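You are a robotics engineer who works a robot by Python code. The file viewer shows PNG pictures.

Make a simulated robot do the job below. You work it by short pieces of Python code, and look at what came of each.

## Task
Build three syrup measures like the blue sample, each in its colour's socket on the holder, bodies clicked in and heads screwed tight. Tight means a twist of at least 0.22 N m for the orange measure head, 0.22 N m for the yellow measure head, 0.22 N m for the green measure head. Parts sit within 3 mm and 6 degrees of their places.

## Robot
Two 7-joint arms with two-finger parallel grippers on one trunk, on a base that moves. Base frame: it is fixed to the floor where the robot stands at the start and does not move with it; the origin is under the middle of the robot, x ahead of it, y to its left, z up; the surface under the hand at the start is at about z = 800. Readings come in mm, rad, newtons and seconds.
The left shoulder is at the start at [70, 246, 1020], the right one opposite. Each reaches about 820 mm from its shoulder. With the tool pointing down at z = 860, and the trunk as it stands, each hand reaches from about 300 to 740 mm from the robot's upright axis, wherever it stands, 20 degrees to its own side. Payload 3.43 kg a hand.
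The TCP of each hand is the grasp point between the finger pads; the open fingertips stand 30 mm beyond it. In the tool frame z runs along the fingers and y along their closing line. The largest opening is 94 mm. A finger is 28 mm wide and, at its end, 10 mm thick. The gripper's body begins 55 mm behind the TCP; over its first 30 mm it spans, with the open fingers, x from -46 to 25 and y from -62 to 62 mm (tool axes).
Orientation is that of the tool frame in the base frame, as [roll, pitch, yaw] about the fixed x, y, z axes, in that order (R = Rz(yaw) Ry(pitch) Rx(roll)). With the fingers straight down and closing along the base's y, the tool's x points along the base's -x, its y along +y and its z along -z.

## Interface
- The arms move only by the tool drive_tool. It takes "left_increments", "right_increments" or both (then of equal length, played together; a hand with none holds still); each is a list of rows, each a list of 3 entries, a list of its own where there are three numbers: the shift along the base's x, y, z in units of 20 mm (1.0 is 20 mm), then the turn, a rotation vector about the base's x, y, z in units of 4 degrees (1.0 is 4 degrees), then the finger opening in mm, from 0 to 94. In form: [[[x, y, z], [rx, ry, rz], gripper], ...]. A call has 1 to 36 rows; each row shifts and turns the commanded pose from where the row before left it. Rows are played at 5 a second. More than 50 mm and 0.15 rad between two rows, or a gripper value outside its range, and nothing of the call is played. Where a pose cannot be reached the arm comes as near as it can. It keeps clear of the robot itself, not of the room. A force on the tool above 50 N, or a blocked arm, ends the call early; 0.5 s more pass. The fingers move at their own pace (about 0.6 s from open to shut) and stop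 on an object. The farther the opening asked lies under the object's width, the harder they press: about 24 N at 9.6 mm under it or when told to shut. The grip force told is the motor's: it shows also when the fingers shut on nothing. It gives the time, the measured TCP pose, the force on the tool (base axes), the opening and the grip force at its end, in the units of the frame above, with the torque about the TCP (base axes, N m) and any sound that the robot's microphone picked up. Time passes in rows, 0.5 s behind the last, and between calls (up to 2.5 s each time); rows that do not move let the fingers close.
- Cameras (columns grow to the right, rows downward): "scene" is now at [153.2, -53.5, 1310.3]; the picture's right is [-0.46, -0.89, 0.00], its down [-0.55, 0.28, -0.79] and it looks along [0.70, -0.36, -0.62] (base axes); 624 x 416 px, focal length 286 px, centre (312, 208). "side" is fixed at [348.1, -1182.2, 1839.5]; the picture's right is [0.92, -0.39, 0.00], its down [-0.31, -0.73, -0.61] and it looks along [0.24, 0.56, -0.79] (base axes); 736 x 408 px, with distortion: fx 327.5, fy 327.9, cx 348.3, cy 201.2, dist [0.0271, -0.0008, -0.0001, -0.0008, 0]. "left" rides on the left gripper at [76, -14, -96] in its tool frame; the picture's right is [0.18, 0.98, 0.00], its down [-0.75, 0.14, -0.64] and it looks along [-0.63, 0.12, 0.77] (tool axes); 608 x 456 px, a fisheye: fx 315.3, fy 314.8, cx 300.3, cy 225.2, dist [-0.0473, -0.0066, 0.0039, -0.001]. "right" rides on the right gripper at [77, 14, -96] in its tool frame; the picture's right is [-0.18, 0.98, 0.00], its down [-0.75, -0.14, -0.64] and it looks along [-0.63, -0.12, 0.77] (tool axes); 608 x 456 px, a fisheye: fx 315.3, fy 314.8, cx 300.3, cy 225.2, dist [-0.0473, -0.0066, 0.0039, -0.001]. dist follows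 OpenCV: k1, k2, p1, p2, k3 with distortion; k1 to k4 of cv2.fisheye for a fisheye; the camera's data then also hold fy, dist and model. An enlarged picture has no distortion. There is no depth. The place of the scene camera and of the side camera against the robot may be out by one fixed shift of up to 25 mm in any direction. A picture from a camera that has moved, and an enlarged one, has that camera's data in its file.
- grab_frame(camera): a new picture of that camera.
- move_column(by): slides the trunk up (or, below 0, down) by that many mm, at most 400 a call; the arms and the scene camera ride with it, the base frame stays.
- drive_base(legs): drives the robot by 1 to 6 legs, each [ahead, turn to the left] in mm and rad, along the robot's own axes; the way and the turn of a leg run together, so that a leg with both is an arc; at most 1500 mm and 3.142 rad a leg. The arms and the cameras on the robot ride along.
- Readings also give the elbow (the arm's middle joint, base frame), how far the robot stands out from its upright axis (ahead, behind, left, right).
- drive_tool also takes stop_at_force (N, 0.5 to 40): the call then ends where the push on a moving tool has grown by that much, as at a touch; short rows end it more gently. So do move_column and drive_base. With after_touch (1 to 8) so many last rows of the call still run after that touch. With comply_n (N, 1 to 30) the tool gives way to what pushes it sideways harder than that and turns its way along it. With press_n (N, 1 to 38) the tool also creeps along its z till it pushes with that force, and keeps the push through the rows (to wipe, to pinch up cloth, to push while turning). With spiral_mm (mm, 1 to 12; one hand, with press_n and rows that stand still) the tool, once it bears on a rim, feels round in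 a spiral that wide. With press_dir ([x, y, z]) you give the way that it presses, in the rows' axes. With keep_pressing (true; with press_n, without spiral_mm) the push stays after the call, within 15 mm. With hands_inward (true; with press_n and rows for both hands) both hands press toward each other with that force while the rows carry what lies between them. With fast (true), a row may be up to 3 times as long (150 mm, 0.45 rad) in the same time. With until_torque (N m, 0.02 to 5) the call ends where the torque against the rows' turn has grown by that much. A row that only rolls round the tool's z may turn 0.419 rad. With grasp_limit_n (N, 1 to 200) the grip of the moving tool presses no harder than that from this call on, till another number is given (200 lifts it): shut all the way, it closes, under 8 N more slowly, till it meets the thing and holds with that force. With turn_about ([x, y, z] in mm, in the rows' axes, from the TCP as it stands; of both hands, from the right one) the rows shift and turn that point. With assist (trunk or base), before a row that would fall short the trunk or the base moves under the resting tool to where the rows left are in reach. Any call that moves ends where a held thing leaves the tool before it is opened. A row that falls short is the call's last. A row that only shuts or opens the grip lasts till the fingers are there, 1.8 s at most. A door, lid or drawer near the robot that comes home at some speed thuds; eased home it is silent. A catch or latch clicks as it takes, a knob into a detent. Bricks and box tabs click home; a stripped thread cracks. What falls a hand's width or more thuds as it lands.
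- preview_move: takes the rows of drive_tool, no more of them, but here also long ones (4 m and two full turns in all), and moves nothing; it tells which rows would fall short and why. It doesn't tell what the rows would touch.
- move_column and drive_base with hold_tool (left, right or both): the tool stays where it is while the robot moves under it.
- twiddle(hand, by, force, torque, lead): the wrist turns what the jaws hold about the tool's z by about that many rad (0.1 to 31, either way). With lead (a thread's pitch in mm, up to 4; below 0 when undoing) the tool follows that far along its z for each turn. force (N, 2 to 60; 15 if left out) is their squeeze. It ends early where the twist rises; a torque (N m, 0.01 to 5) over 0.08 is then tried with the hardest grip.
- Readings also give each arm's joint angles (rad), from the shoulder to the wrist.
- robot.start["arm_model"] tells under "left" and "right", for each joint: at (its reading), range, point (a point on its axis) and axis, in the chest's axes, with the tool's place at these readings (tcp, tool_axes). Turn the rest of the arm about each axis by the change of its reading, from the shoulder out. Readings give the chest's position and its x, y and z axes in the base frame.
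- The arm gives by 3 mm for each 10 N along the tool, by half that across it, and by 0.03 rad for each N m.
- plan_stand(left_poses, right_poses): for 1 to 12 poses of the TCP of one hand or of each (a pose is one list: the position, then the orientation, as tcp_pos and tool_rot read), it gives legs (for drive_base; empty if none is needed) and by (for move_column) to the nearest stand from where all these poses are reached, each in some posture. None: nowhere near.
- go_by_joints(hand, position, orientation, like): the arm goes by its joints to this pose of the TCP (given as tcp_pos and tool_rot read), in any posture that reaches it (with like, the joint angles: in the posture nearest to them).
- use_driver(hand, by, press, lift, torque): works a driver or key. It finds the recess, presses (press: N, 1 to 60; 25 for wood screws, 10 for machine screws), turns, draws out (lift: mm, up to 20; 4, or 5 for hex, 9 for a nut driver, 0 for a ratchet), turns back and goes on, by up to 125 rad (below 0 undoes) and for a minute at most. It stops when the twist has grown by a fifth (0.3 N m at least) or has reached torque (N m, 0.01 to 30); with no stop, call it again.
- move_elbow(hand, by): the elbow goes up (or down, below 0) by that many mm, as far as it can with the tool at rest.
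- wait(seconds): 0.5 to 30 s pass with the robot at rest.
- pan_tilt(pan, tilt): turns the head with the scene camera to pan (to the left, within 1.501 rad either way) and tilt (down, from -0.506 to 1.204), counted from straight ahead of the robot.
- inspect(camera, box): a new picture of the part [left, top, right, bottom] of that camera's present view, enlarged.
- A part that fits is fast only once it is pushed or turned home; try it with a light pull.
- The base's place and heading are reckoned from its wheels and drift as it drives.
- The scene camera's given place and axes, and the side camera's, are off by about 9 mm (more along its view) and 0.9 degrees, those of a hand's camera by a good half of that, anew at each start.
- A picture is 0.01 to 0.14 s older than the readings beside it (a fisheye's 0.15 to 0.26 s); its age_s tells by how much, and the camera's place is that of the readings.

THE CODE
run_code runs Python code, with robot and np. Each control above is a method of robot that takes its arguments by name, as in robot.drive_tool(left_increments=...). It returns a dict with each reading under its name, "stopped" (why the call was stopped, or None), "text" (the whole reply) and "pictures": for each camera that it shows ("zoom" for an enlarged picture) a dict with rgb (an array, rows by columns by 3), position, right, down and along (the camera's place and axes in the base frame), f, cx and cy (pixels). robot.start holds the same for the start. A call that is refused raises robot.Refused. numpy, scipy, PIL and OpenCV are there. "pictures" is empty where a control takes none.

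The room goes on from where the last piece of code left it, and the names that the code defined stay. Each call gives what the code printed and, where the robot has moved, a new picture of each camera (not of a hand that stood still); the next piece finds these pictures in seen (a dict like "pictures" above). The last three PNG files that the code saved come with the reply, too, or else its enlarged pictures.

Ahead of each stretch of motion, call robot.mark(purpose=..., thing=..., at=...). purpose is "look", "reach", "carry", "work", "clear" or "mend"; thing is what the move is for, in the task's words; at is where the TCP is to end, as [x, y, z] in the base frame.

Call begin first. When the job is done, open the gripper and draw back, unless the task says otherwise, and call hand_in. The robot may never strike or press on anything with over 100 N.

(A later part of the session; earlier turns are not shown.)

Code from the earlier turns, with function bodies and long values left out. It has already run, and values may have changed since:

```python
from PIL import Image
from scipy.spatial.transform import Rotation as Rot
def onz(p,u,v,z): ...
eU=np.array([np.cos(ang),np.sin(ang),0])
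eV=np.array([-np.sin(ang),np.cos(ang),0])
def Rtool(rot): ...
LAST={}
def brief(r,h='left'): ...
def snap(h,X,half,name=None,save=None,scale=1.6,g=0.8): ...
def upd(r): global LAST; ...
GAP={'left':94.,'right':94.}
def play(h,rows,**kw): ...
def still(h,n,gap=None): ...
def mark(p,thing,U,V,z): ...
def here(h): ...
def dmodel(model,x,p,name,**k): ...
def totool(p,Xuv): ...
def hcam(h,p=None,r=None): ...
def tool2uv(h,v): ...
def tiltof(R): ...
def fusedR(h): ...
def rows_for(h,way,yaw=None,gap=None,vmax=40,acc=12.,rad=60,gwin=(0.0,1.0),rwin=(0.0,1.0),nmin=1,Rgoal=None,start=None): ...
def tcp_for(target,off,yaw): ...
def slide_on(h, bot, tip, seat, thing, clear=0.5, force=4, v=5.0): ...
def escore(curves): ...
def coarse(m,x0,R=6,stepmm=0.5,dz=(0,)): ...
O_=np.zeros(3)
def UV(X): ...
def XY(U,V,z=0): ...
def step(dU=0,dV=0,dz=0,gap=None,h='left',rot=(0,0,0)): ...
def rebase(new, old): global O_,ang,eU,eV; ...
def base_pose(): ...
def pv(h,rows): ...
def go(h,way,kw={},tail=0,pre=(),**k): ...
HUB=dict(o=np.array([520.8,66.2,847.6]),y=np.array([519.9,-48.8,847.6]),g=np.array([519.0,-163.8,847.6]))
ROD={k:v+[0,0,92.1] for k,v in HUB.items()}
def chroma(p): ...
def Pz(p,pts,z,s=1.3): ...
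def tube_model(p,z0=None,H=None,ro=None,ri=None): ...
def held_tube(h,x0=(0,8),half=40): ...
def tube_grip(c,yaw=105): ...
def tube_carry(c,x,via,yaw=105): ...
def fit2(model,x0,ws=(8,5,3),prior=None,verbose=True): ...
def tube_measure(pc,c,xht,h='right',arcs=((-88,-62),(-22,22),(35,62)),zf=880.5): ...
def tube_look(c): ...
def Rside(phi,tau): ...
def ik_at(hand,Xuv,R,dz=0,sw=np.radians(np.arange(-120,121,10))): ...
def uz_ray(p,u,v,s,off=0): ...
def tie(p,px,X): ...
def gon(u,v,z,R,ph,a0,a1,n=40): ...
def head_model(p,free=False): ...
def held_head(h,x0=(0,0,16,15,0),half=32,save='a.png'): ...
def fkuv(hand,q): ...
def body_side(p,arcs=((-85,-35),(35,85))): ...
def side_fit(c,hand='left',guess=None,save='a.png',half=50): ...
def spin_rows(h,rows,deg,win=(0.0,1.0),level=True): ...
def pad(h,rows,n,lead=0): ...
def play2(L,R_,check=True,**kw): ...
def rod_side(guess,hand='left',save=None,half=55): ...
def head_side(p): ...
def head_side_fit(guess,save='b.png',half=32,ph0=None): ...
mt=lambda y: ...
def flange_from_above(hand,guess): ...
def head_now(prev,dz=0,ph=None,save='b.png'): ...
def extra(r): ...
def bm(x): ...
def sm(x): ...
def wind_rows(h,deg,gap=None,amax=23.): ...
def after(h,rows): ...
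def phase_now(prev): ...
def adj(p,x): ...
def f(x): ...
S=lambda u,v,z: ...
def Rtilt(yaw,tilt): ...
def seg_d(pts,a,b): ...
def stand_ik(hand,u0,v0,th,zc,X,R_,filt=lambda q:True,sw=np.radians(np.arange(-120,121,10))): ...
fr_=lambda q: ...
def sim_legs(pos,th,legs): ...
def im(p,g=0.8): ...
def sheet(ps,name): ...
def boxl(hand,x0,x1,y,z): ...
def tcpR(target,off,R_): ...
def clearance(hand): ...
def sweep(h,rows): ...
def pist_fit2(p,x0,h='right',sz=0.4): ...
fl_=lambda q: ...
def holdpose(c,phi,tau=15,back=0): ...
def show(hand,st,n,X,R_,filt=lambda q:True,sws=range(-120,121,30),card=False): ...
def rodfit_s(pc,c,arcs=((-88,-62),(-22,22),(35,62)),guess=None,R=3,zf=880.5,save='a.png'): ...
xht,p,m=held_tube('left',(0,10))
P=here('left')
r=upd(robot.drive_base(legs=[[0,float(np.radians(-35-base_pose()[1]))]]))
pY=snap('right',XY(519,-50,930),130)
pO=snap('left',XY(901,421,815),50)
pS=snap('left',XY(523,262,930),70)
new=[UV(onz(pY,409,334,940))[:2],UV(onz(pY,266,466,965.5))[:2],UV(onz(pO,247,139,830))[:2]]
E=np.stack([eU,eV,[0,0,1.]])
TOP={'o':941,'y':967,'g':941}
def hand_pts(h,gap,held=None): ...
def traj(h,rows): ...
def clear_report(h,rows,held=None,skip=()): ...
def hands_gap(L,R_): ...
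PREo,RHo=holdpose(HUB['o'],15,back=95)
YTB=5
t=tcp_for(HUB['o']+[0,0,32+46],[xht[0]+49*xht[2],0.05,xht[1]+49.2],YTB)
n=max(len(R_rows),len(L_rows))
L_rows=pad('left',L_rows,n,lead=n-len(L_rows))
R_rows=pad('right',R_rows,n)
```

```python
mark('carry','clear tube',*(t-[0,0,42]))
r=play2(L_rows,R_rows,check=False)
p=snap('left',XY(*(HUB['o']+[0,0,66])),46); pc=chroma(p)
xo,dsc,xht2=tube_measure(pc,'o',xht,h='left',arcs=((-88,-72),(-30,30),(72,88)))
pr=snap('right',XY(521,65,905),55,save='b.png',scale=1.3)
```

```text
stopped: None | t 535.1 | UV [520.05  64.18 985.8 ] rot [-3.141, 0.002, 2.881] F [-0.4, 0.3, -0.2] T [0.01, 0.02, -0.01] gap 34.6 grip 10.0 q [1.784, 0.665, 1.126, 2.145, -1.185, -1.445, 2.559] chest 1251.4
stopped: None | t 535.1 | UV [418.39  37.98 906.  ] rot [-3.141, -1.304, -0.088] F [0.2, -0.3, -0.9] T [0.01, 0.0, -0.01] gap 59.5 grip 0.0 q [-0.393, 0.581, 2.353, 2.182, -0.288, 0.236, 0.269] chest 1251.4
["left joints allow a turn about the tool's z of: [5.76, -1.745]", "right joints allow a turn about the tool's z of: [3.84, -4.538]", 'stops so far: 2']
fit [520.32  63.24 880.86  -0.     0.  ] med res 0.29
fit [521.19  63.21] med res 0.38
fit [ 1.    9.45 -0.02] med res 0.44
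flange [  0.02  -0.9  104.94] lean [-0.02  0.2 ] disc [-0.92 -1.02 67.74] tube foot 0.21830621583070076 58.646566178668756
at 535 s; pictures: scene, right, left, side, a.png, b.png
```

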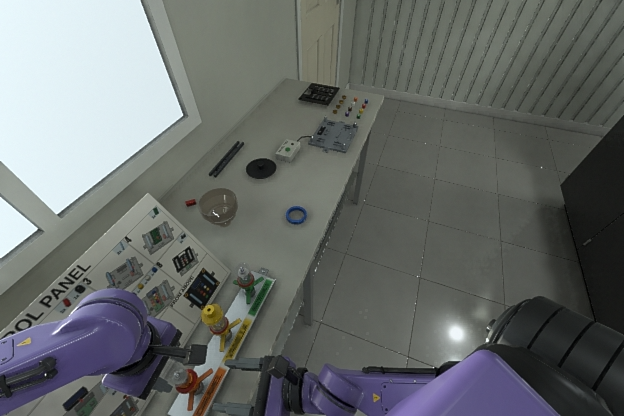

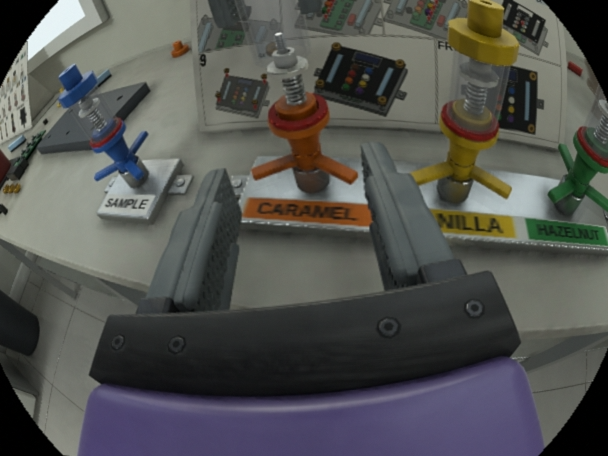

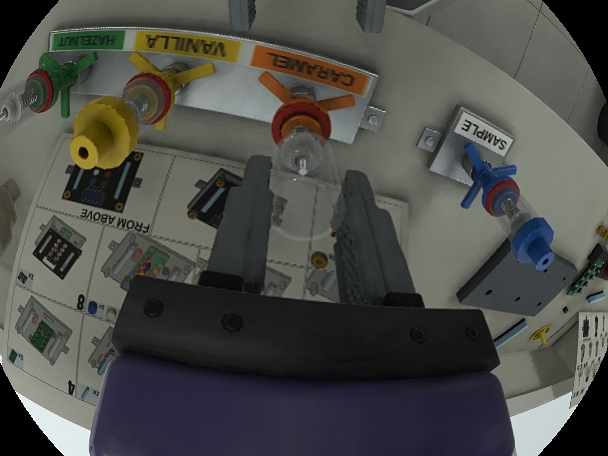

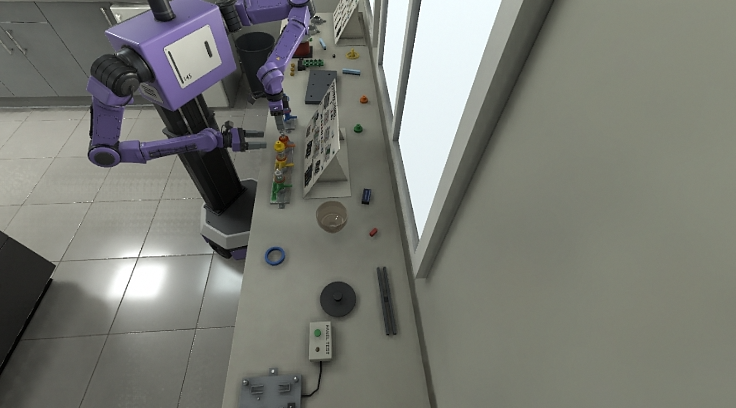

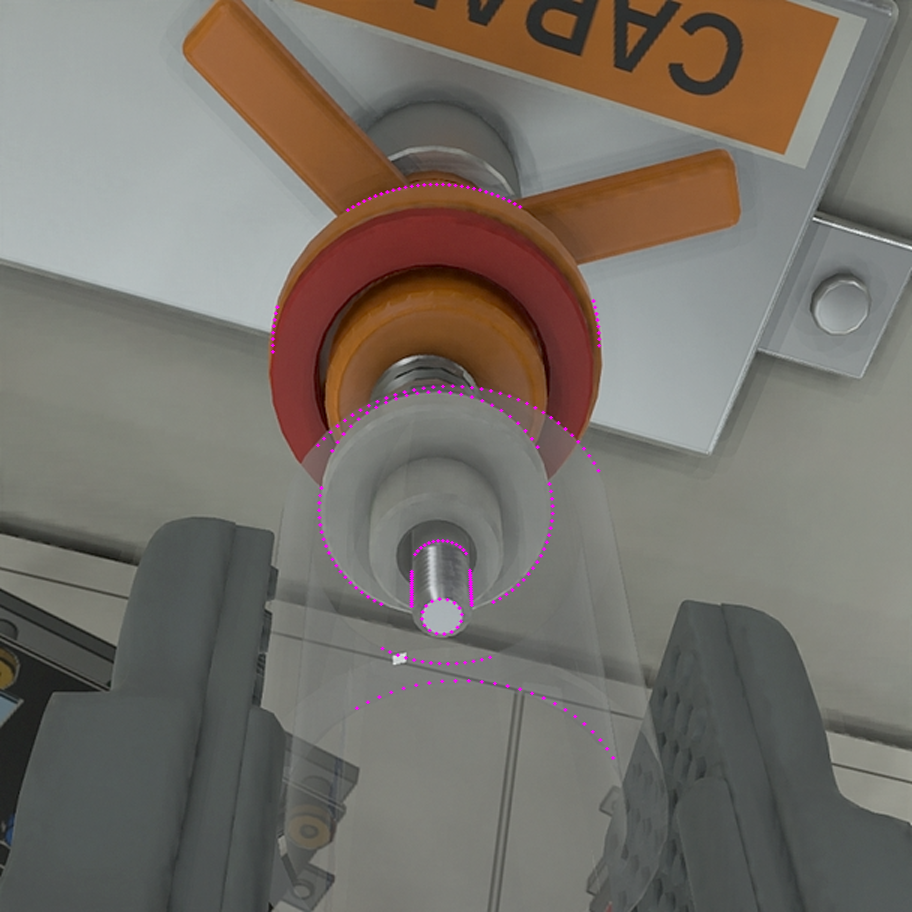

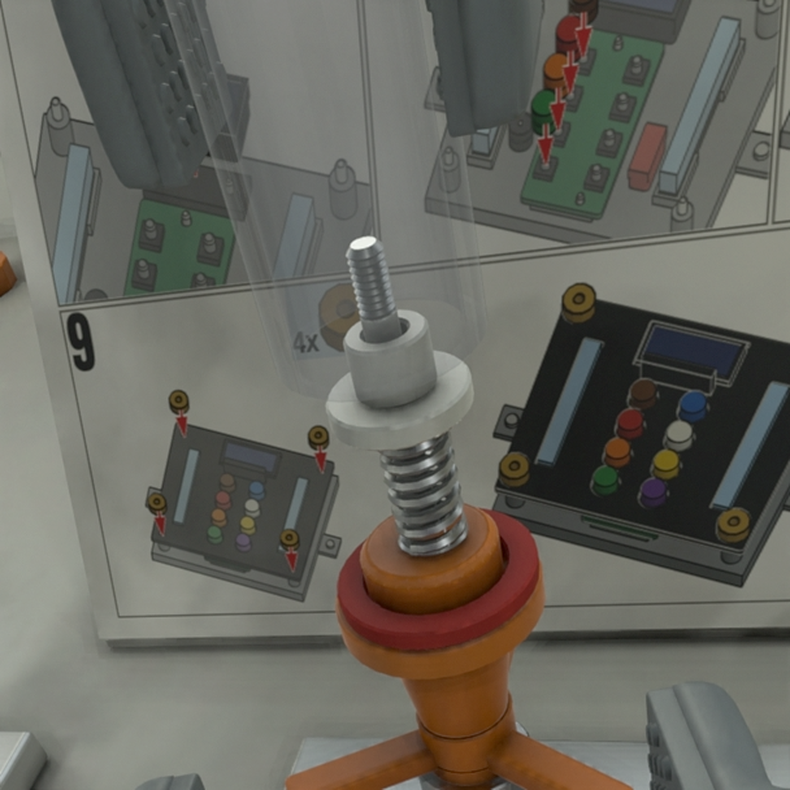

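```python
h='left'
bot=tool2uv(h,[xht2[0]+49.2*xht2[2],0.05,xht2[1]+49.2])
r=slide_on(h,bot,np.r_[(dsc[:2]+xo[:2])/2,dsc[2]-1],xo[:3]+[0,0,3.8],'clear tube',clear=0.5)
p=snap(h,XY(*tool2uv(h,[0,0,40])),40,save='a.png',scale=1.2)
pr=snap('right',XY(521,65,895),55,save='b.png',scale=1.3)
```

```text
stopped: stopped in row 12 (left hand): the force on the tool changed by as much as was asked; the commanded pose now lies on the row's line, as far along as the tool got | t 538.1 | UV [521.51  63.96 945.1 ] rot [-3.141, 0.002, 2.881] F [0.3, -0.4, 1.1] T [0.0, -0.01, 0.01] gap 34.5 grip 9.7 q [1.696, 0.637, 1.086, 2.098, -1.304, -1.381, 2.548] chest 1253.2
    ["left joints allow a turn about the tool's z of: [5.585, -0.524]", 'stops so far: 2', "stopped in row 12 (left hand): the force on the tool changed by as much as was asked; the commanded pose now lies on the row's line, as far along as the tool got"]
went [  1.46  -0.22 -40.7 ] planned [  0.37  -0.95 -41.99]
at 538 s; pictures: scene, left, side, a.png, b.png
```

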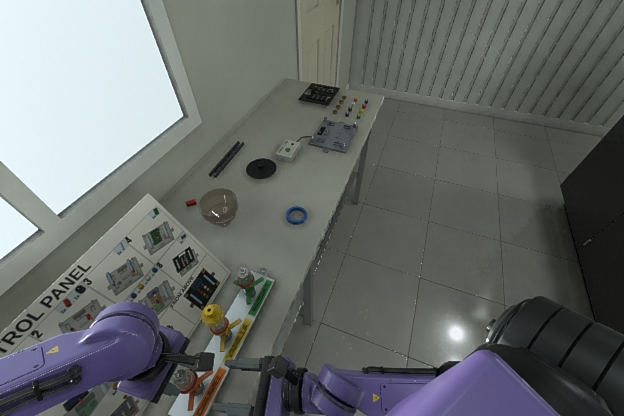

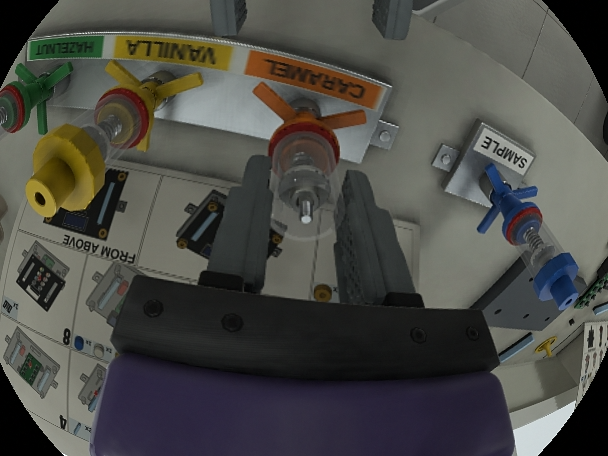

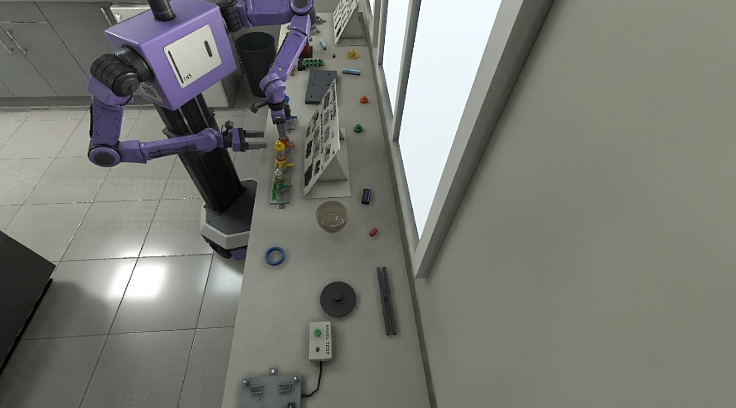

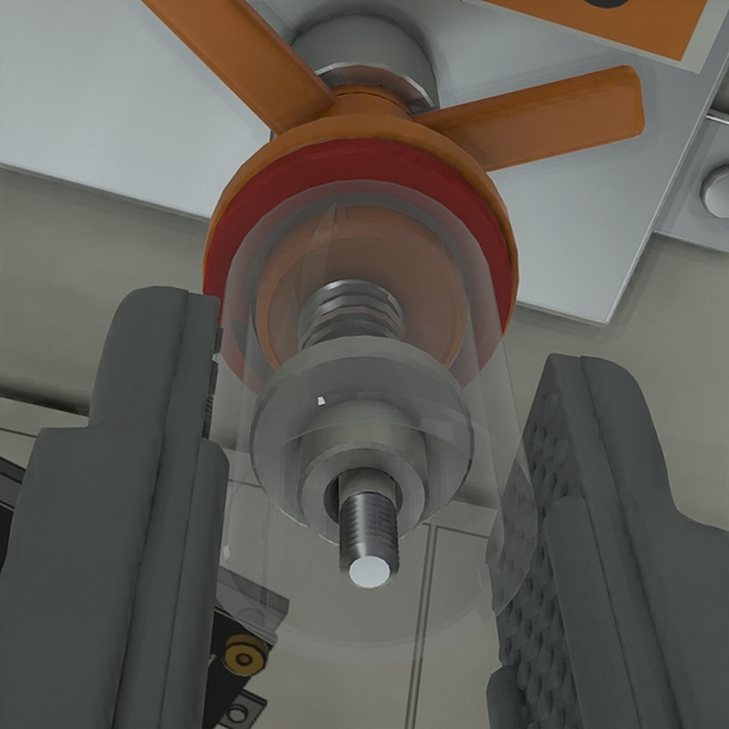

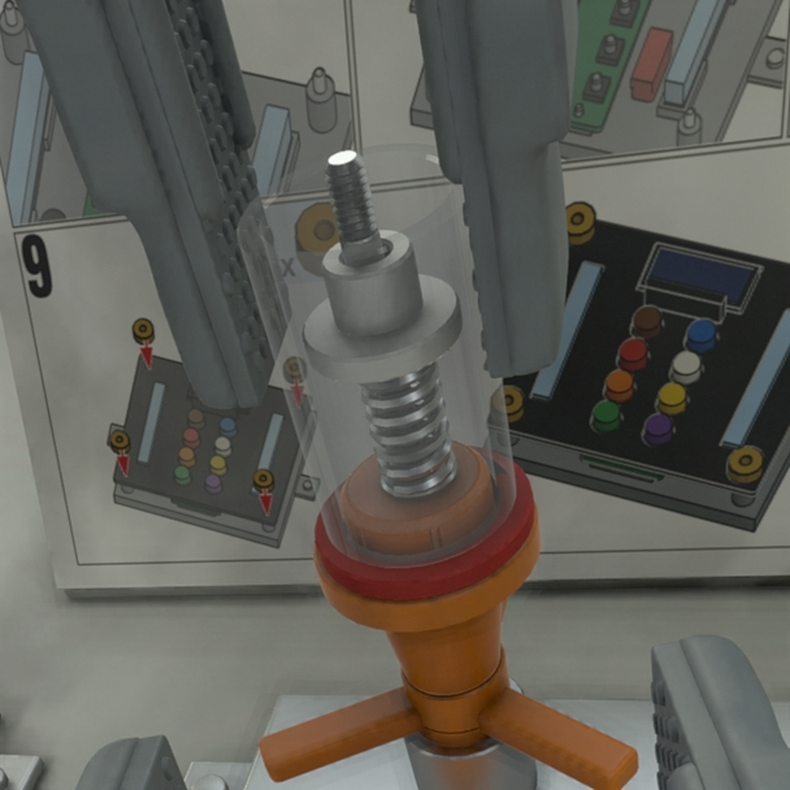

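```python
p=chroma(pO); m=head_model(p); g=UV(onz(pO,247,139,830))
res=[]
for ph_ in np.arange(0,30,5):
    x=fit2(m,[g[0],g[1],800,ph_],ws=(10,6,3),prior=lambda x:[(x[2]-800)/0.3],verbose=False); res.append((escore(m(x)),x))
xOH=max(res,key=lambda a:a[0])[1]; print([(round(s),x.round(1).tolist()) for s,x in res]); dmodel(m,xOH,p,'b.png',scale=1.2)
xr_,pr=side_fit('o',hand='right'); print(totool(pr,xr_[:3]))
```

```text
[(517, [901.8, 420.7, 799.8, -4.7]), (517, [901.8, 420.7, 799.8, -4.7]), (517, [901.8, 420.7, 799.8, -4.7]), (517, [901.8, 420.7, 799.8, 25.3]), (517, [901.8, 420.7, 799.8, 25.3]), (517, [901.8, 420.7, 799.8, 25.3])]
fit [522.45  64.25 881.56  -0.     0.  ] med res 0.27
[  5.28   1.45 108.98]
at 538 s; pictures: b.png, a.png
```

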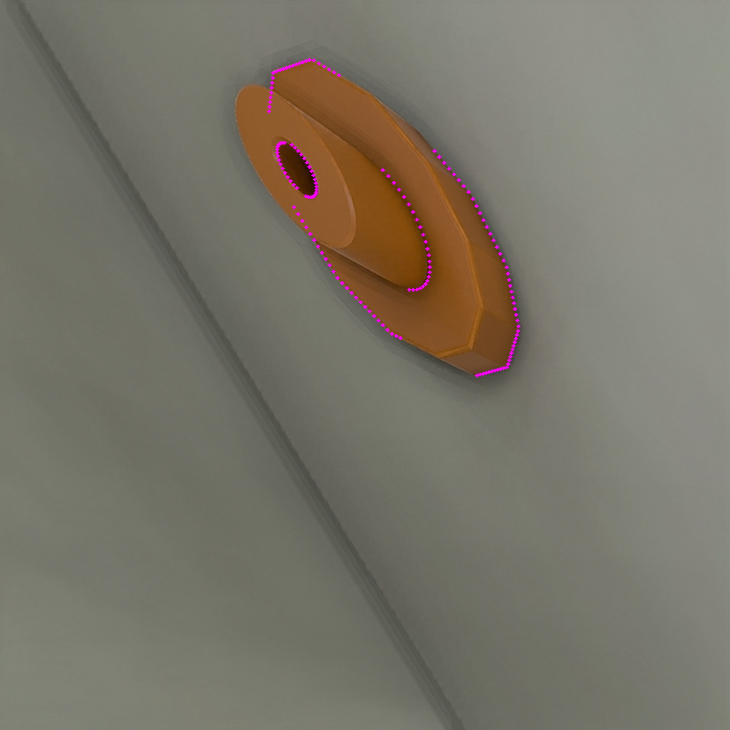

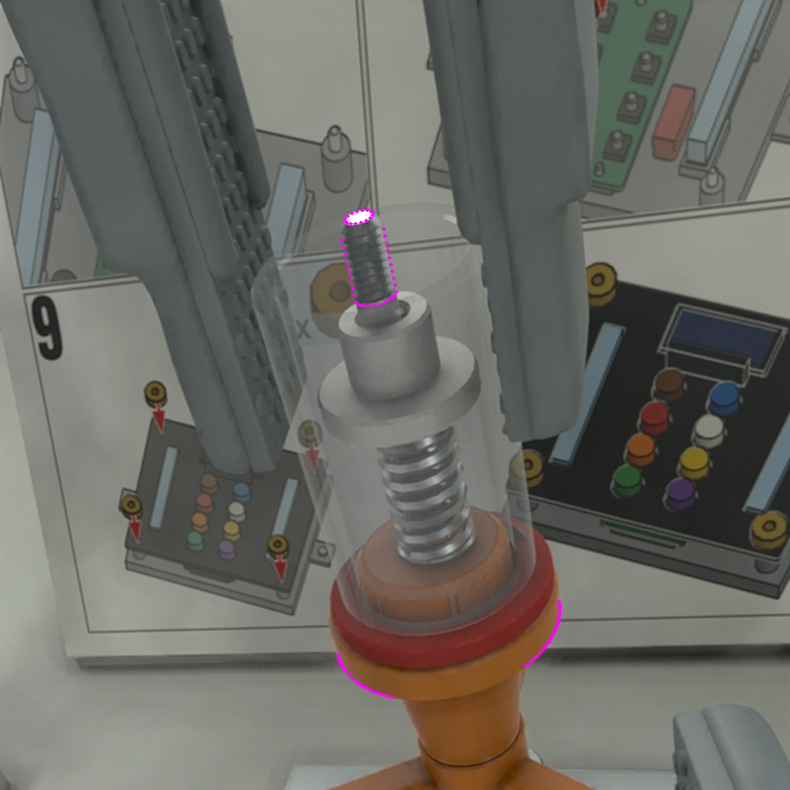

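```python
RO=Rtilt(10.3,5); OHc=np.array([xOH[0],xOH[1],800.])
gO=tcpR(OHc,[0,0,34.5],RO); preO=tcpR(OHc,[0,0,34.5+42],RO); P=here('left')
GAP['left']=52; L_rows=still('left',2,52)+rows_for('left',[(P[0],P[1],1030),(600,190,1045),(740,385,1010),(884,418,935),preO],Rgoal=RO,gap=56,vmax=36,rad=50,rwin=(0.2,0.9)); GAP['left']=30
RHo=Rside(15,15); GR=UV(XY(*(xr_[:3]-[0,0,2.8]))-14*RHo[:,2])
R_rows=rows_for('right',[GR],vmax=14,acc=5,Rgoal=RHo); n=len(L_rows); R_rows=pad('right',R_rows,n,lead=n-len(R_rows)-2); print(n)
cr=clear_report('left',L_rows,skip='o'); print(cr,clear_report('right',R_rows),hands_gap(L_rows,R_rows))
tx=robot.preview_move(left_increments=L_rows,right_increments=R_rows)['text']; print(tx)
if tx=='every row is in reach' and min(cr[0].values())>15:
    mark('reach','orange measure head',*gO)
    r=play2(L_rows,R_rows,check=False)
    p=chroma(snap('left',XY(OHc[0],OHc[1],815),34)); m=head_model(p)
    xOH=fit2(m,coarse(m,xOH,4,0.5),ws=(8,5,3),prior=lambda x:[(x[2]-800)/0.5]); dmodel(m,xOH,p,'b.png',scale=1.2); print(totool(p,xOH[:3]))
    xr_,pr=side_fit('o',hand='right',guess=xr_[:3],half=55); print(totool(pr,xr_[:3]))
```

```text
24
({'y': 50, 'g': 157, 'sample': 67, 'table': 44, 'card': 43, 'frame': 18}, 'wrist-shoulder', 303, 563) ({'o': 8, 'y': 26, 'g': 120, 'sample': 106, 'table': 53, 'card': 78, 'frame': 408}, 'wrist-shoulder', 345, 418) 52
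every row is in reach
stopped: None | t 543.8 | UV [894.96 419.42 876.2 ] rot [-3.138, 0.085, 2.974] F [0.3, 0.1, 0.4] T [0.01, 0.0, 0.02] gap 55.5 grip 0.0 q [1.642, 1.192, 0.831, 1.117, -0.976, -1.073, 0.915] chest 1251.3
stopped: None | t 543.8 | UV [509.12  59.69 882.8 ] rot [-3.141, -1.304, -0.088] F [-0.1, 0.0, 0.2] T [-0.02, -0.03, -0.06] gap 59.5 grip 0.1 q [-0.117, 0.342, 2.236, 1.888, -0.258, 0.293, 0.237] chest 1251.3
["left joints allow a turn about the tool's z of: [4.014, -2.967]", "right joints allow a turn about the tool's z of: [4.014, -5.236]", 'stops so far: 2']
fit [901.65 419.55 797.94  -5.19] med res 0.38
[ 0.07 -0.79 78.54]
fit [527.32  65.62 878.84  -0.     0.  ] med res 0.61
[ 1.22 -1.05 19.48]
at 544 s; pictures: scene, right, left, side, b.png, a.png
```

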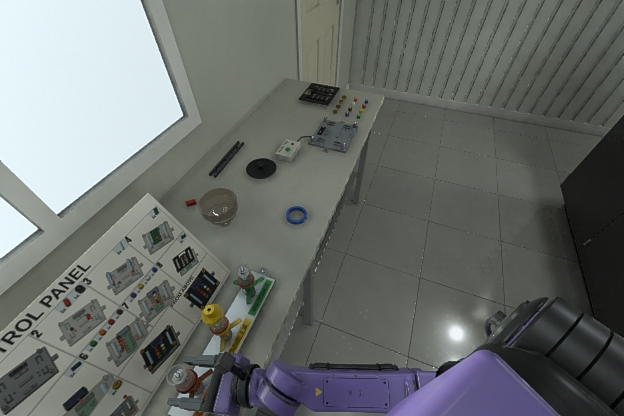

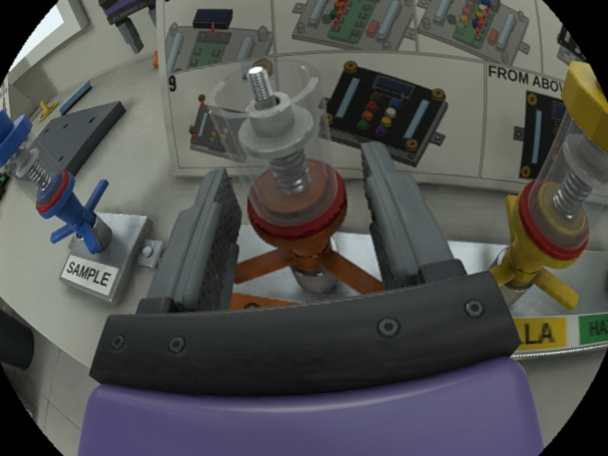

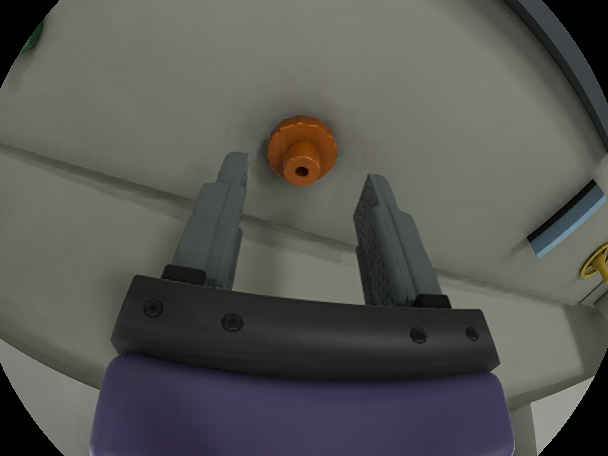

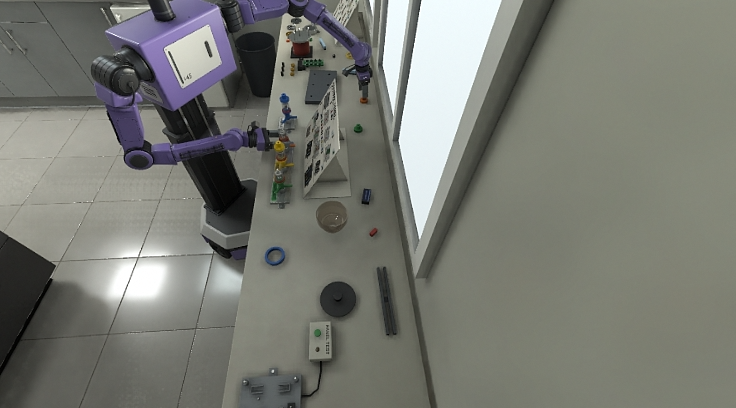

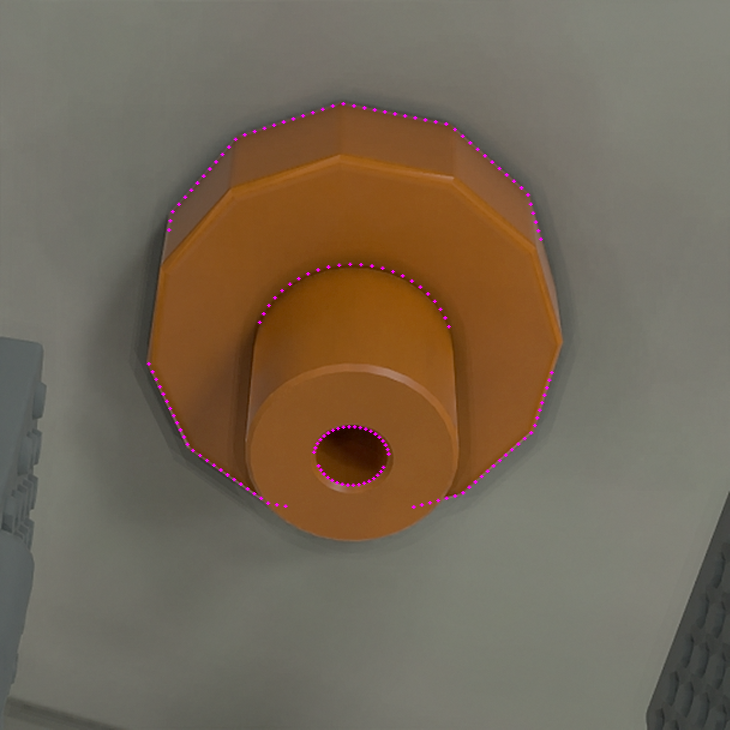

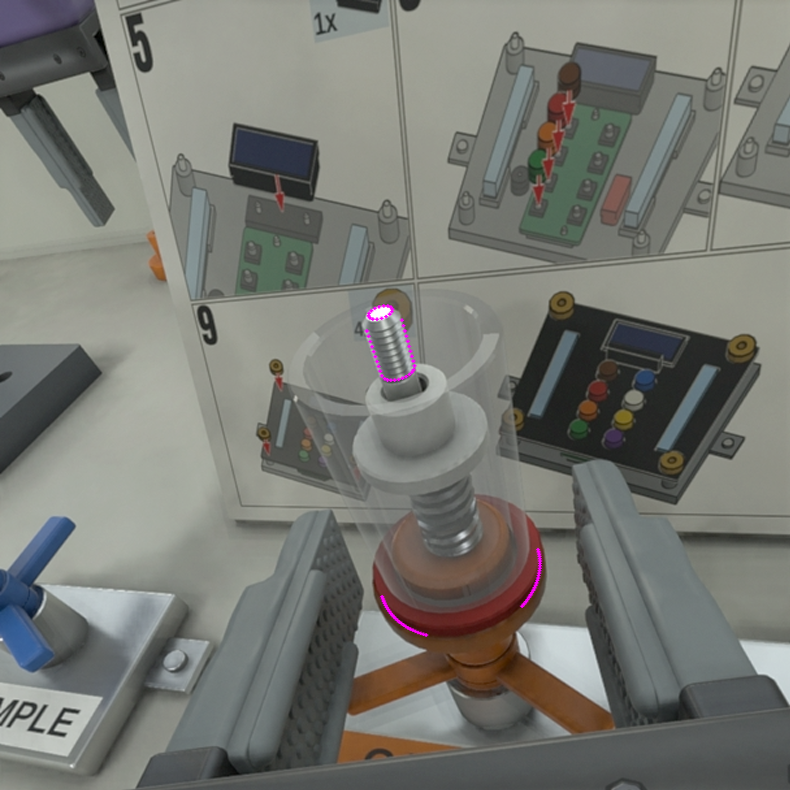

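```python
import inspect
brief(LAST,'left'); brief(LAST,'right'); print(GAP, xOH, HUB)
pl=robot.grab_frame(camera='left')['pictures']['left']; pr=robot.grab_frame(camera='right')['pictures']['right']
Image.fromarray(np.hstack([pl['rgb'],pr['rgb']])).save('c.png')
xr,a_=rod_side(np.array([522.4,64.2,881.3]),hand='right',save='a.png')
p_=hcam('right'); print(totool(p_,xr[:3]), totool(p_,xr[:3]-[0,0,3]))
```

```text
stopped: None | t 543.8 | UV [894.96 419.42 876.2 ] rot [-3.138, 0.085, 2.974] F [0.3, 0.1, 0.4] T [0.01, 0.0, 0.02] gap 55.5 grip 0.0 q [1.642, 1.192, 0.831, 1.117, -0.976, -1.073, 0.915] chest 1251.3
stopped: None | t 543.8 | UV [509.12  59.69 882.8 ] rot [-3.141, -1.304, -0.088] F [-0.1, 0.0, 0.2] T [-0.02, -0.03, -0.06] gap 59.5 grip 0.1 q [-0.117, 0.342, 2.236, 1.888, -0.258, 0.293, 0.237] chest 1251.3
{'left': 56.0, 'right': 60.0} [901.65 419.55 797.94  -5.19] {'o': array([521. ,  65. , 847.6]), 'y': array([519.6, -50. , 847.6]), 'g': array([ 517.6, -165.5,  847.6])}
fit [522.02  63.4  881.4   -0.     0.  ] med res 0.29
[ 2.19 -0.27 13.31] [-0.7  -0.27 14.11]
at 544 s; pictures: c.png, a.png
```

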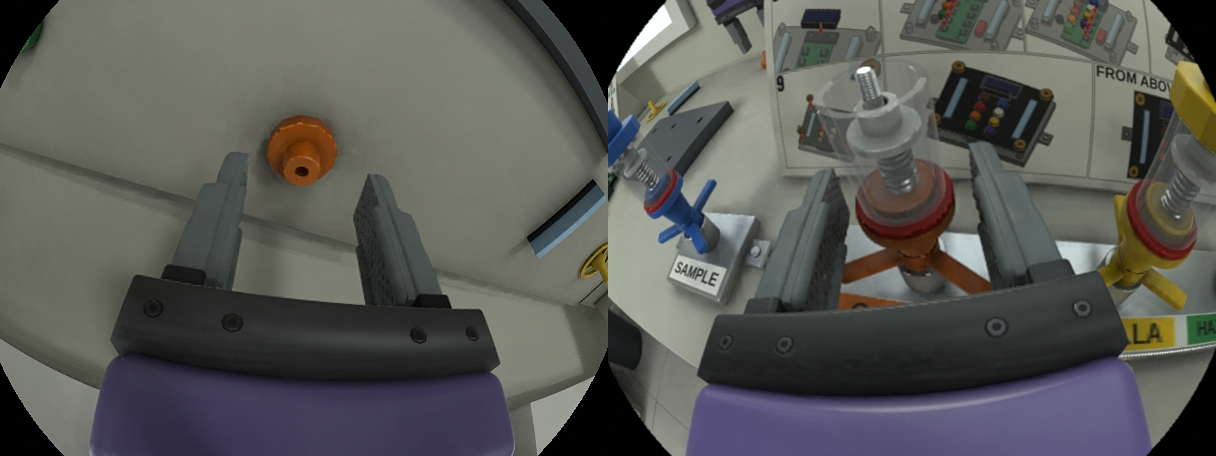

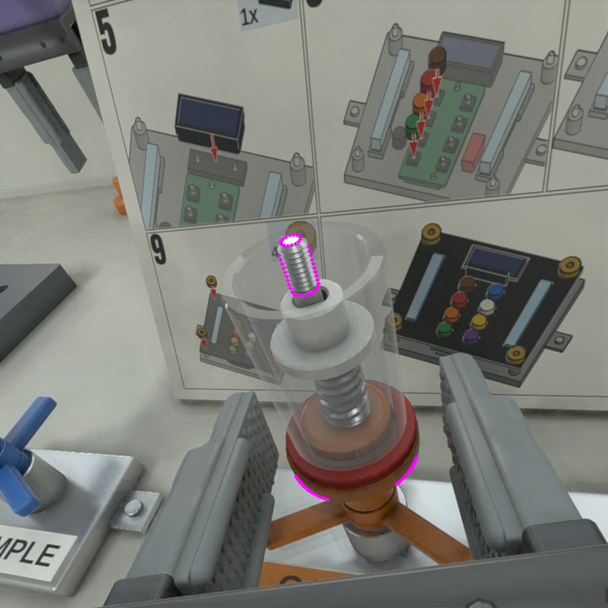

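```python
tg=tcpR(xOH[:3],[0,0,35.2],RO); print(tg)
mark('reach','orange measure head',*tg)
L=rows_for('left',[tg],gap=50,vmax=14,acc=4,nmin=6)
Rr=[[[0,0,0],[0,0,0],float(g)] for g in (53,47,42,37,33)]
n=max(len(L),len(Rr))+1
print(len(L))
r=play2(pad('left',L,n),pad('right',Rr,n),stop_at_force=8)
x=held_head('left',x0=(0,0,5,25,0)) if False else None
p=chroma(snap('left',XY(*(xOH[:3]+[0,0,12])),36)); m=head_model(p); x=fit2(m,coarse(m,xOH,2,0.4,dz=(-1,0,1)),ws=(8,5,3)); dmodel(m,x,p,'a.png',scale=1.2); print(totool(p,x[:3]))
```

```text
[898.63 419.   833.  ]
7
stopped: None | t 546.3 | UV [898.78 419.74 832.2 ] rot [-3.138, 0.082, 2.976] F [-0.2, 0.1, 0.0] T [0.02, -0.05, -0.02] gap 50.7 grip 0.1 q [1.478, 1.084, 0.845, 0.962, -0.866, -0.969, 0.798] chest 1251.3
stopped: None | t 546.3 | UV [509.34  59.98 882.6 ] rot [3.14, -1.311, -0.085] F [0.0, 0.0, 0.5] T [0.04, -0.02, -0.01] gap 40.6 grip 18.7 q [-0.12, 0.34, 2.238, 1.883, -0.258, 0.279, 0.239] chest 1251.3
["left joints allow a turn about the tool's z of: [3.84, -2.793]", "right joints allow a turn about the tool's z of: [4.014, -5.236]", 'stops so far: 2']
fit [901.89 420.62 797.86  -5.17] med res 0.33
[-0.39  0.43 34.49]
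at 546 s; pictures: scene, right, left, side, a.png
```

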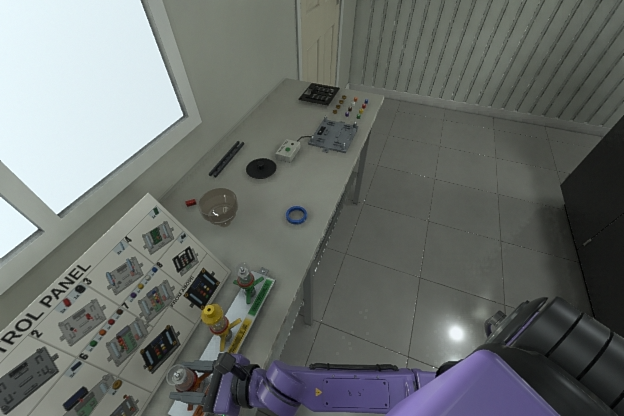

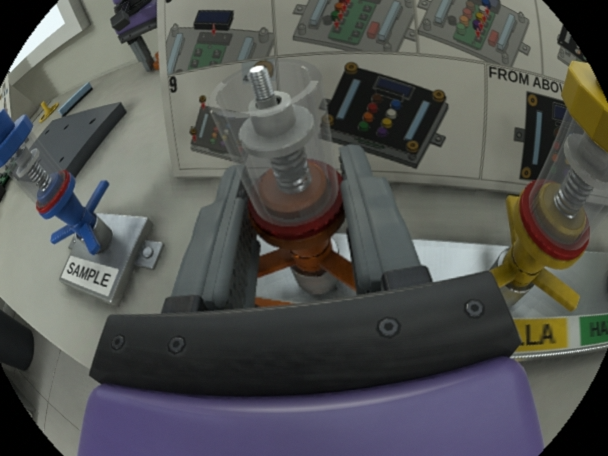

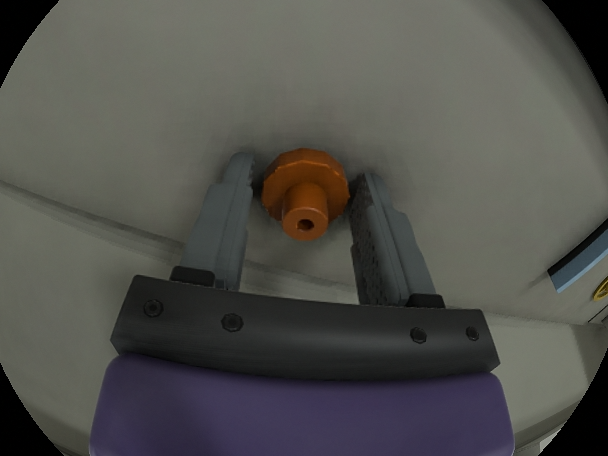

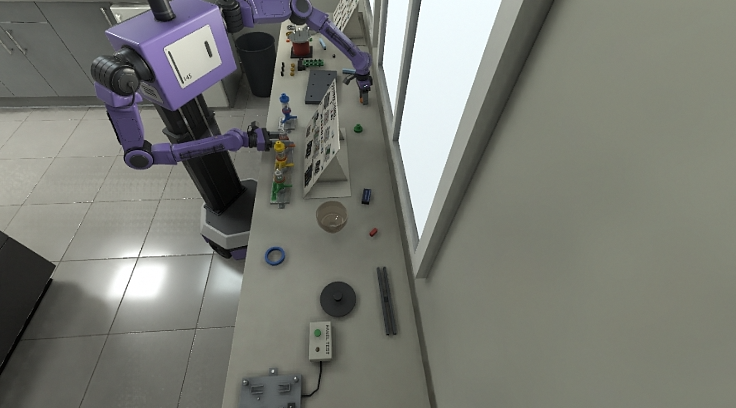

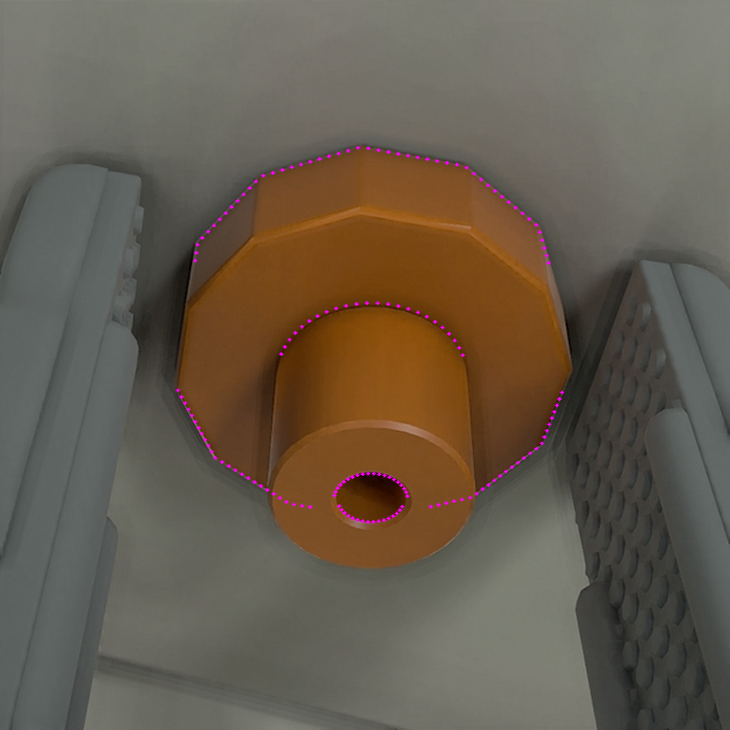

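```python
r=play('left',[step(gap=g) for g in (45,41,37,33,33)])
x=held_head('left',x0=(0,0,4.5,None,0.087),half=36); xHeld=x
```

```text
stopped: None | t 547.7 | UV [899.06 419.85 831.9 ] rot [-3.137, 0.084, 2.976] F [-0.3, 0.6, 0.6] T [0.02, 0.02, -0.01] gap 40.0 grip 15.8 q [1.477, 1.082, 0.845, 0.958, -0.862, -0.969, 0.796] chest 1251.3
    ["left joints allow a turn about the tool's z of: [3.84, -2.793]", 'stops so far: 2']
fit [-0.76  0.26  4.72  3.5  -0.  ] med res 0.75
at 548 s; pictures: scene, left, side, a.png
```

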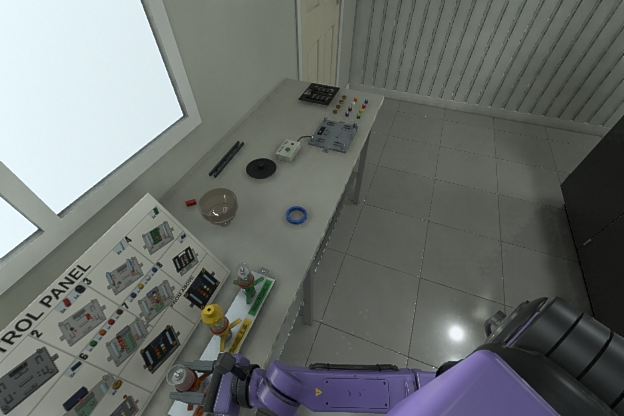

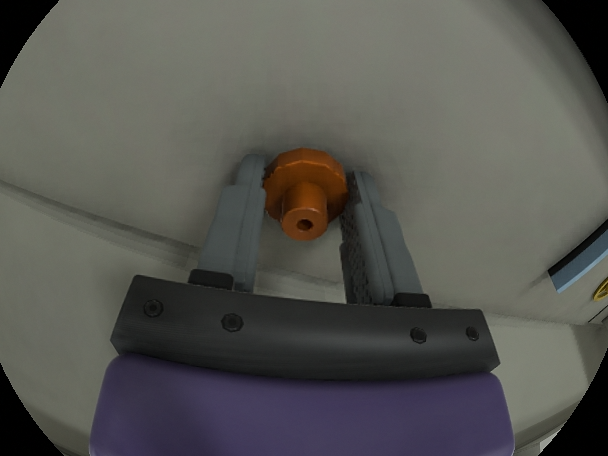

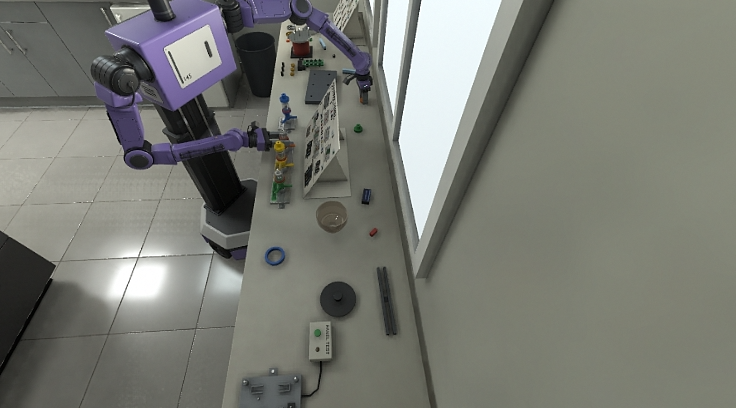

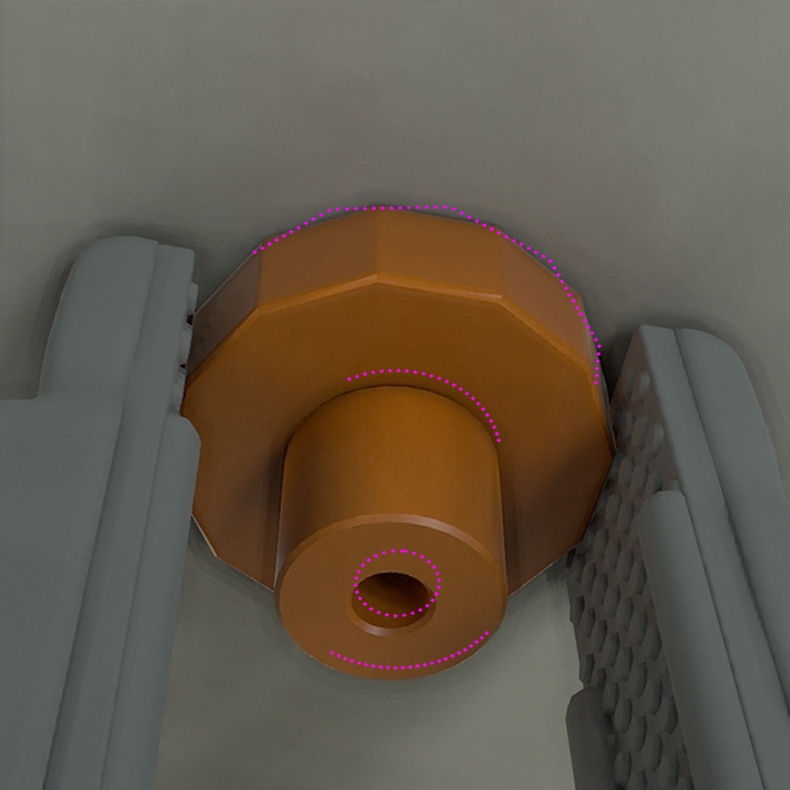

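```python
p=chroma(snap('left',XY(*(xOH[:3]+[0,0,12])),36)); m0=head_model(p)
m=lambda x:[m0(x)[i] for i in (0,3,4,5)]
x=fit2(m,coarse(m,np.array([901.9,420.5,797.7,-5.2]),1.5,0.3,dz=(-0.6,0,0.6)),ws=(6,4,3),prior=lambda x:[(totool(p,x[:3])[2]-34.3)/0.2]); dmodel(m,x,p,'a.png',scale=1.2)
HOFF=totool(p,x[:3]); HAX=fusedR('left').T@np.array([0,0,1.]); print(HOFF,HAX,tiltof(Rot.from_matrix(fusedR('left'))))
xr,a_=rod_side(np.array([522.2,63.8,881.3]),hand='right',save='b.png'); print(totool(hcam('right'),xr[:3]))
RC=fusedR('left')
tg=tcpR(xr[:3]+[0,0,60.1+18],HOFF,RC); print(tg)
way=[(893,419,872),(830,410,950),(735,380,1012),(595,190,1045),tuple(tg+[6,14,38]),tuple(tg)]
rows=rows_for('left',way,vmax=42,acc=10,rad=60); print(len(rows),pv('left',rows)); print(clear_report('left',rows,held=(21,35)), hands_gap(rows,still('right',len(rows))))
for s in ik_at('left',tg,RC): print(s[0],s[1],s[2].round())
```

```text
fit [902.02 420.42 797.95  -5.02] med res 0.38
[-0.15  0.18 34.08] [-0.09 -0.   -1.  ] [ 4.82  0.71 10.43]
fit [522.19  63.38 881.38  -0.     0.  ] med res 0.27
[ 2.24  0.01 13.16]
[519.21  62.75 993.43]
20 every row is in reach
({'o': 16, 'y': 60, 'g': 178, 'sample': 68, 'table': 2, 'card': 50, 'frame': 19}, 'wrist-shoulder', 289, 577) 48
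-120 [ 0.86  0.62  2.02  2.17  0.06  2.46 -1.99] [ 600.  371. 1098.]
-110 [ 1.05  0.68  1.84  2.17 -1.21 -2.23  2.98] [ 620.  372. 1138.]
-110 [ 1.05  0.68  1.84  2.17  0.34  2.23 -1.76] [ 620.  372. 1138.]
-100 [ 1.26  0.71  1.65  2.17 -1.23 -2.02  2.91] [ 635.  369. 1181.]
-100 [ 1.26  0.71  1.65  2.17  0.56  2.02 -1.58] [ 635.  369. 1181.]
-90 [ 1.48  0.7   1.45  2.17 -1.23 -1.83  2.85] [ 642.  363. 1225.]
-90 [ 1.48  0.7   1.45  2.17  0.76  1.83 -1.44] [ 642.  363. 1225.]
-80 [ 1.68  0.67  1.25  2.17 -1.22 -1.64  2.8 ] [ 643.  353. 1269.]
-80 [ 1.68  0.67  1.25  2.17  0.94  1.64 -1.33] [ 643.  353. 1269.]
-70 [ 1.87  0.6   1.08  2.17 -1.19 -1.45  2.74] [ 636.  340. 1312.]
-70 [ 1.87  0.6   1.08  2.17  1.11  1.45 -1.24] [ 636.  340. 1312.]
-60 [ 2.03  0.51  0.93  2.17 -1.16 -1.27  2.67] [ 623.  325. 1352.]
-60 [ 2.03  0.51  0.93  2.17  1.27  1.27 -1.18] [ 623.  325. 1352.]
-50 [ 2.17  0.41  0.8   2.17 -1.11 -1.1   2.59] [ 603.  307. 1388.]
-50 [ 2.17  0.41  0.8   2.17  1.44  1.1  -1.14] [ 603.  307. 1388.]
-40 [ 2.29  0.29  0.7   2.17 -1.03 -0.93  2.5 ] [ 577.  287. 1420.]
-40 [ 2.29  0.29  0.7   2.17  1.62  0.93 -1.13] [ 577.  287. 1420.]
-30 [ 2.39  0.16  0.61  2.17 -0.92 -0.77  2.38] [ 546.  266. 1445.]
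-30 [ 2.39  0.16  0.61  2.17  1.82  0.77 -1.17] [ 546.  266. 1445.]
-20 [ 2.48  0.02  0.54  2.17 -0.75 -0.63  2.2 ] [ 511.  244. 1464.]
-20 [ 2.48  0.02  0.54  2.17  2.07  0.63 -1.26] [ 511.  244. 1464.]
-10 [ 2.56 -0.12  0.48  2.17 -0.49 -0.51  1.95] [ 473.  222. 1475.]
-10 [ 2.56 -0.12  0.48  2.17  2.39  0.51 -1.45] [ 473.  222. 1475.]
0 [ 2.63 -0.26  0.43  2.17 -0.11 -0.44  1.61] [ 433.  202. 1479.]
0 [ 2.63 -0.26  0.43  2.17  2.81  0.44 -1.76] [ 433.  202. 1479.]
at 548 s; pictures: scene, side, a.png, b.png
```

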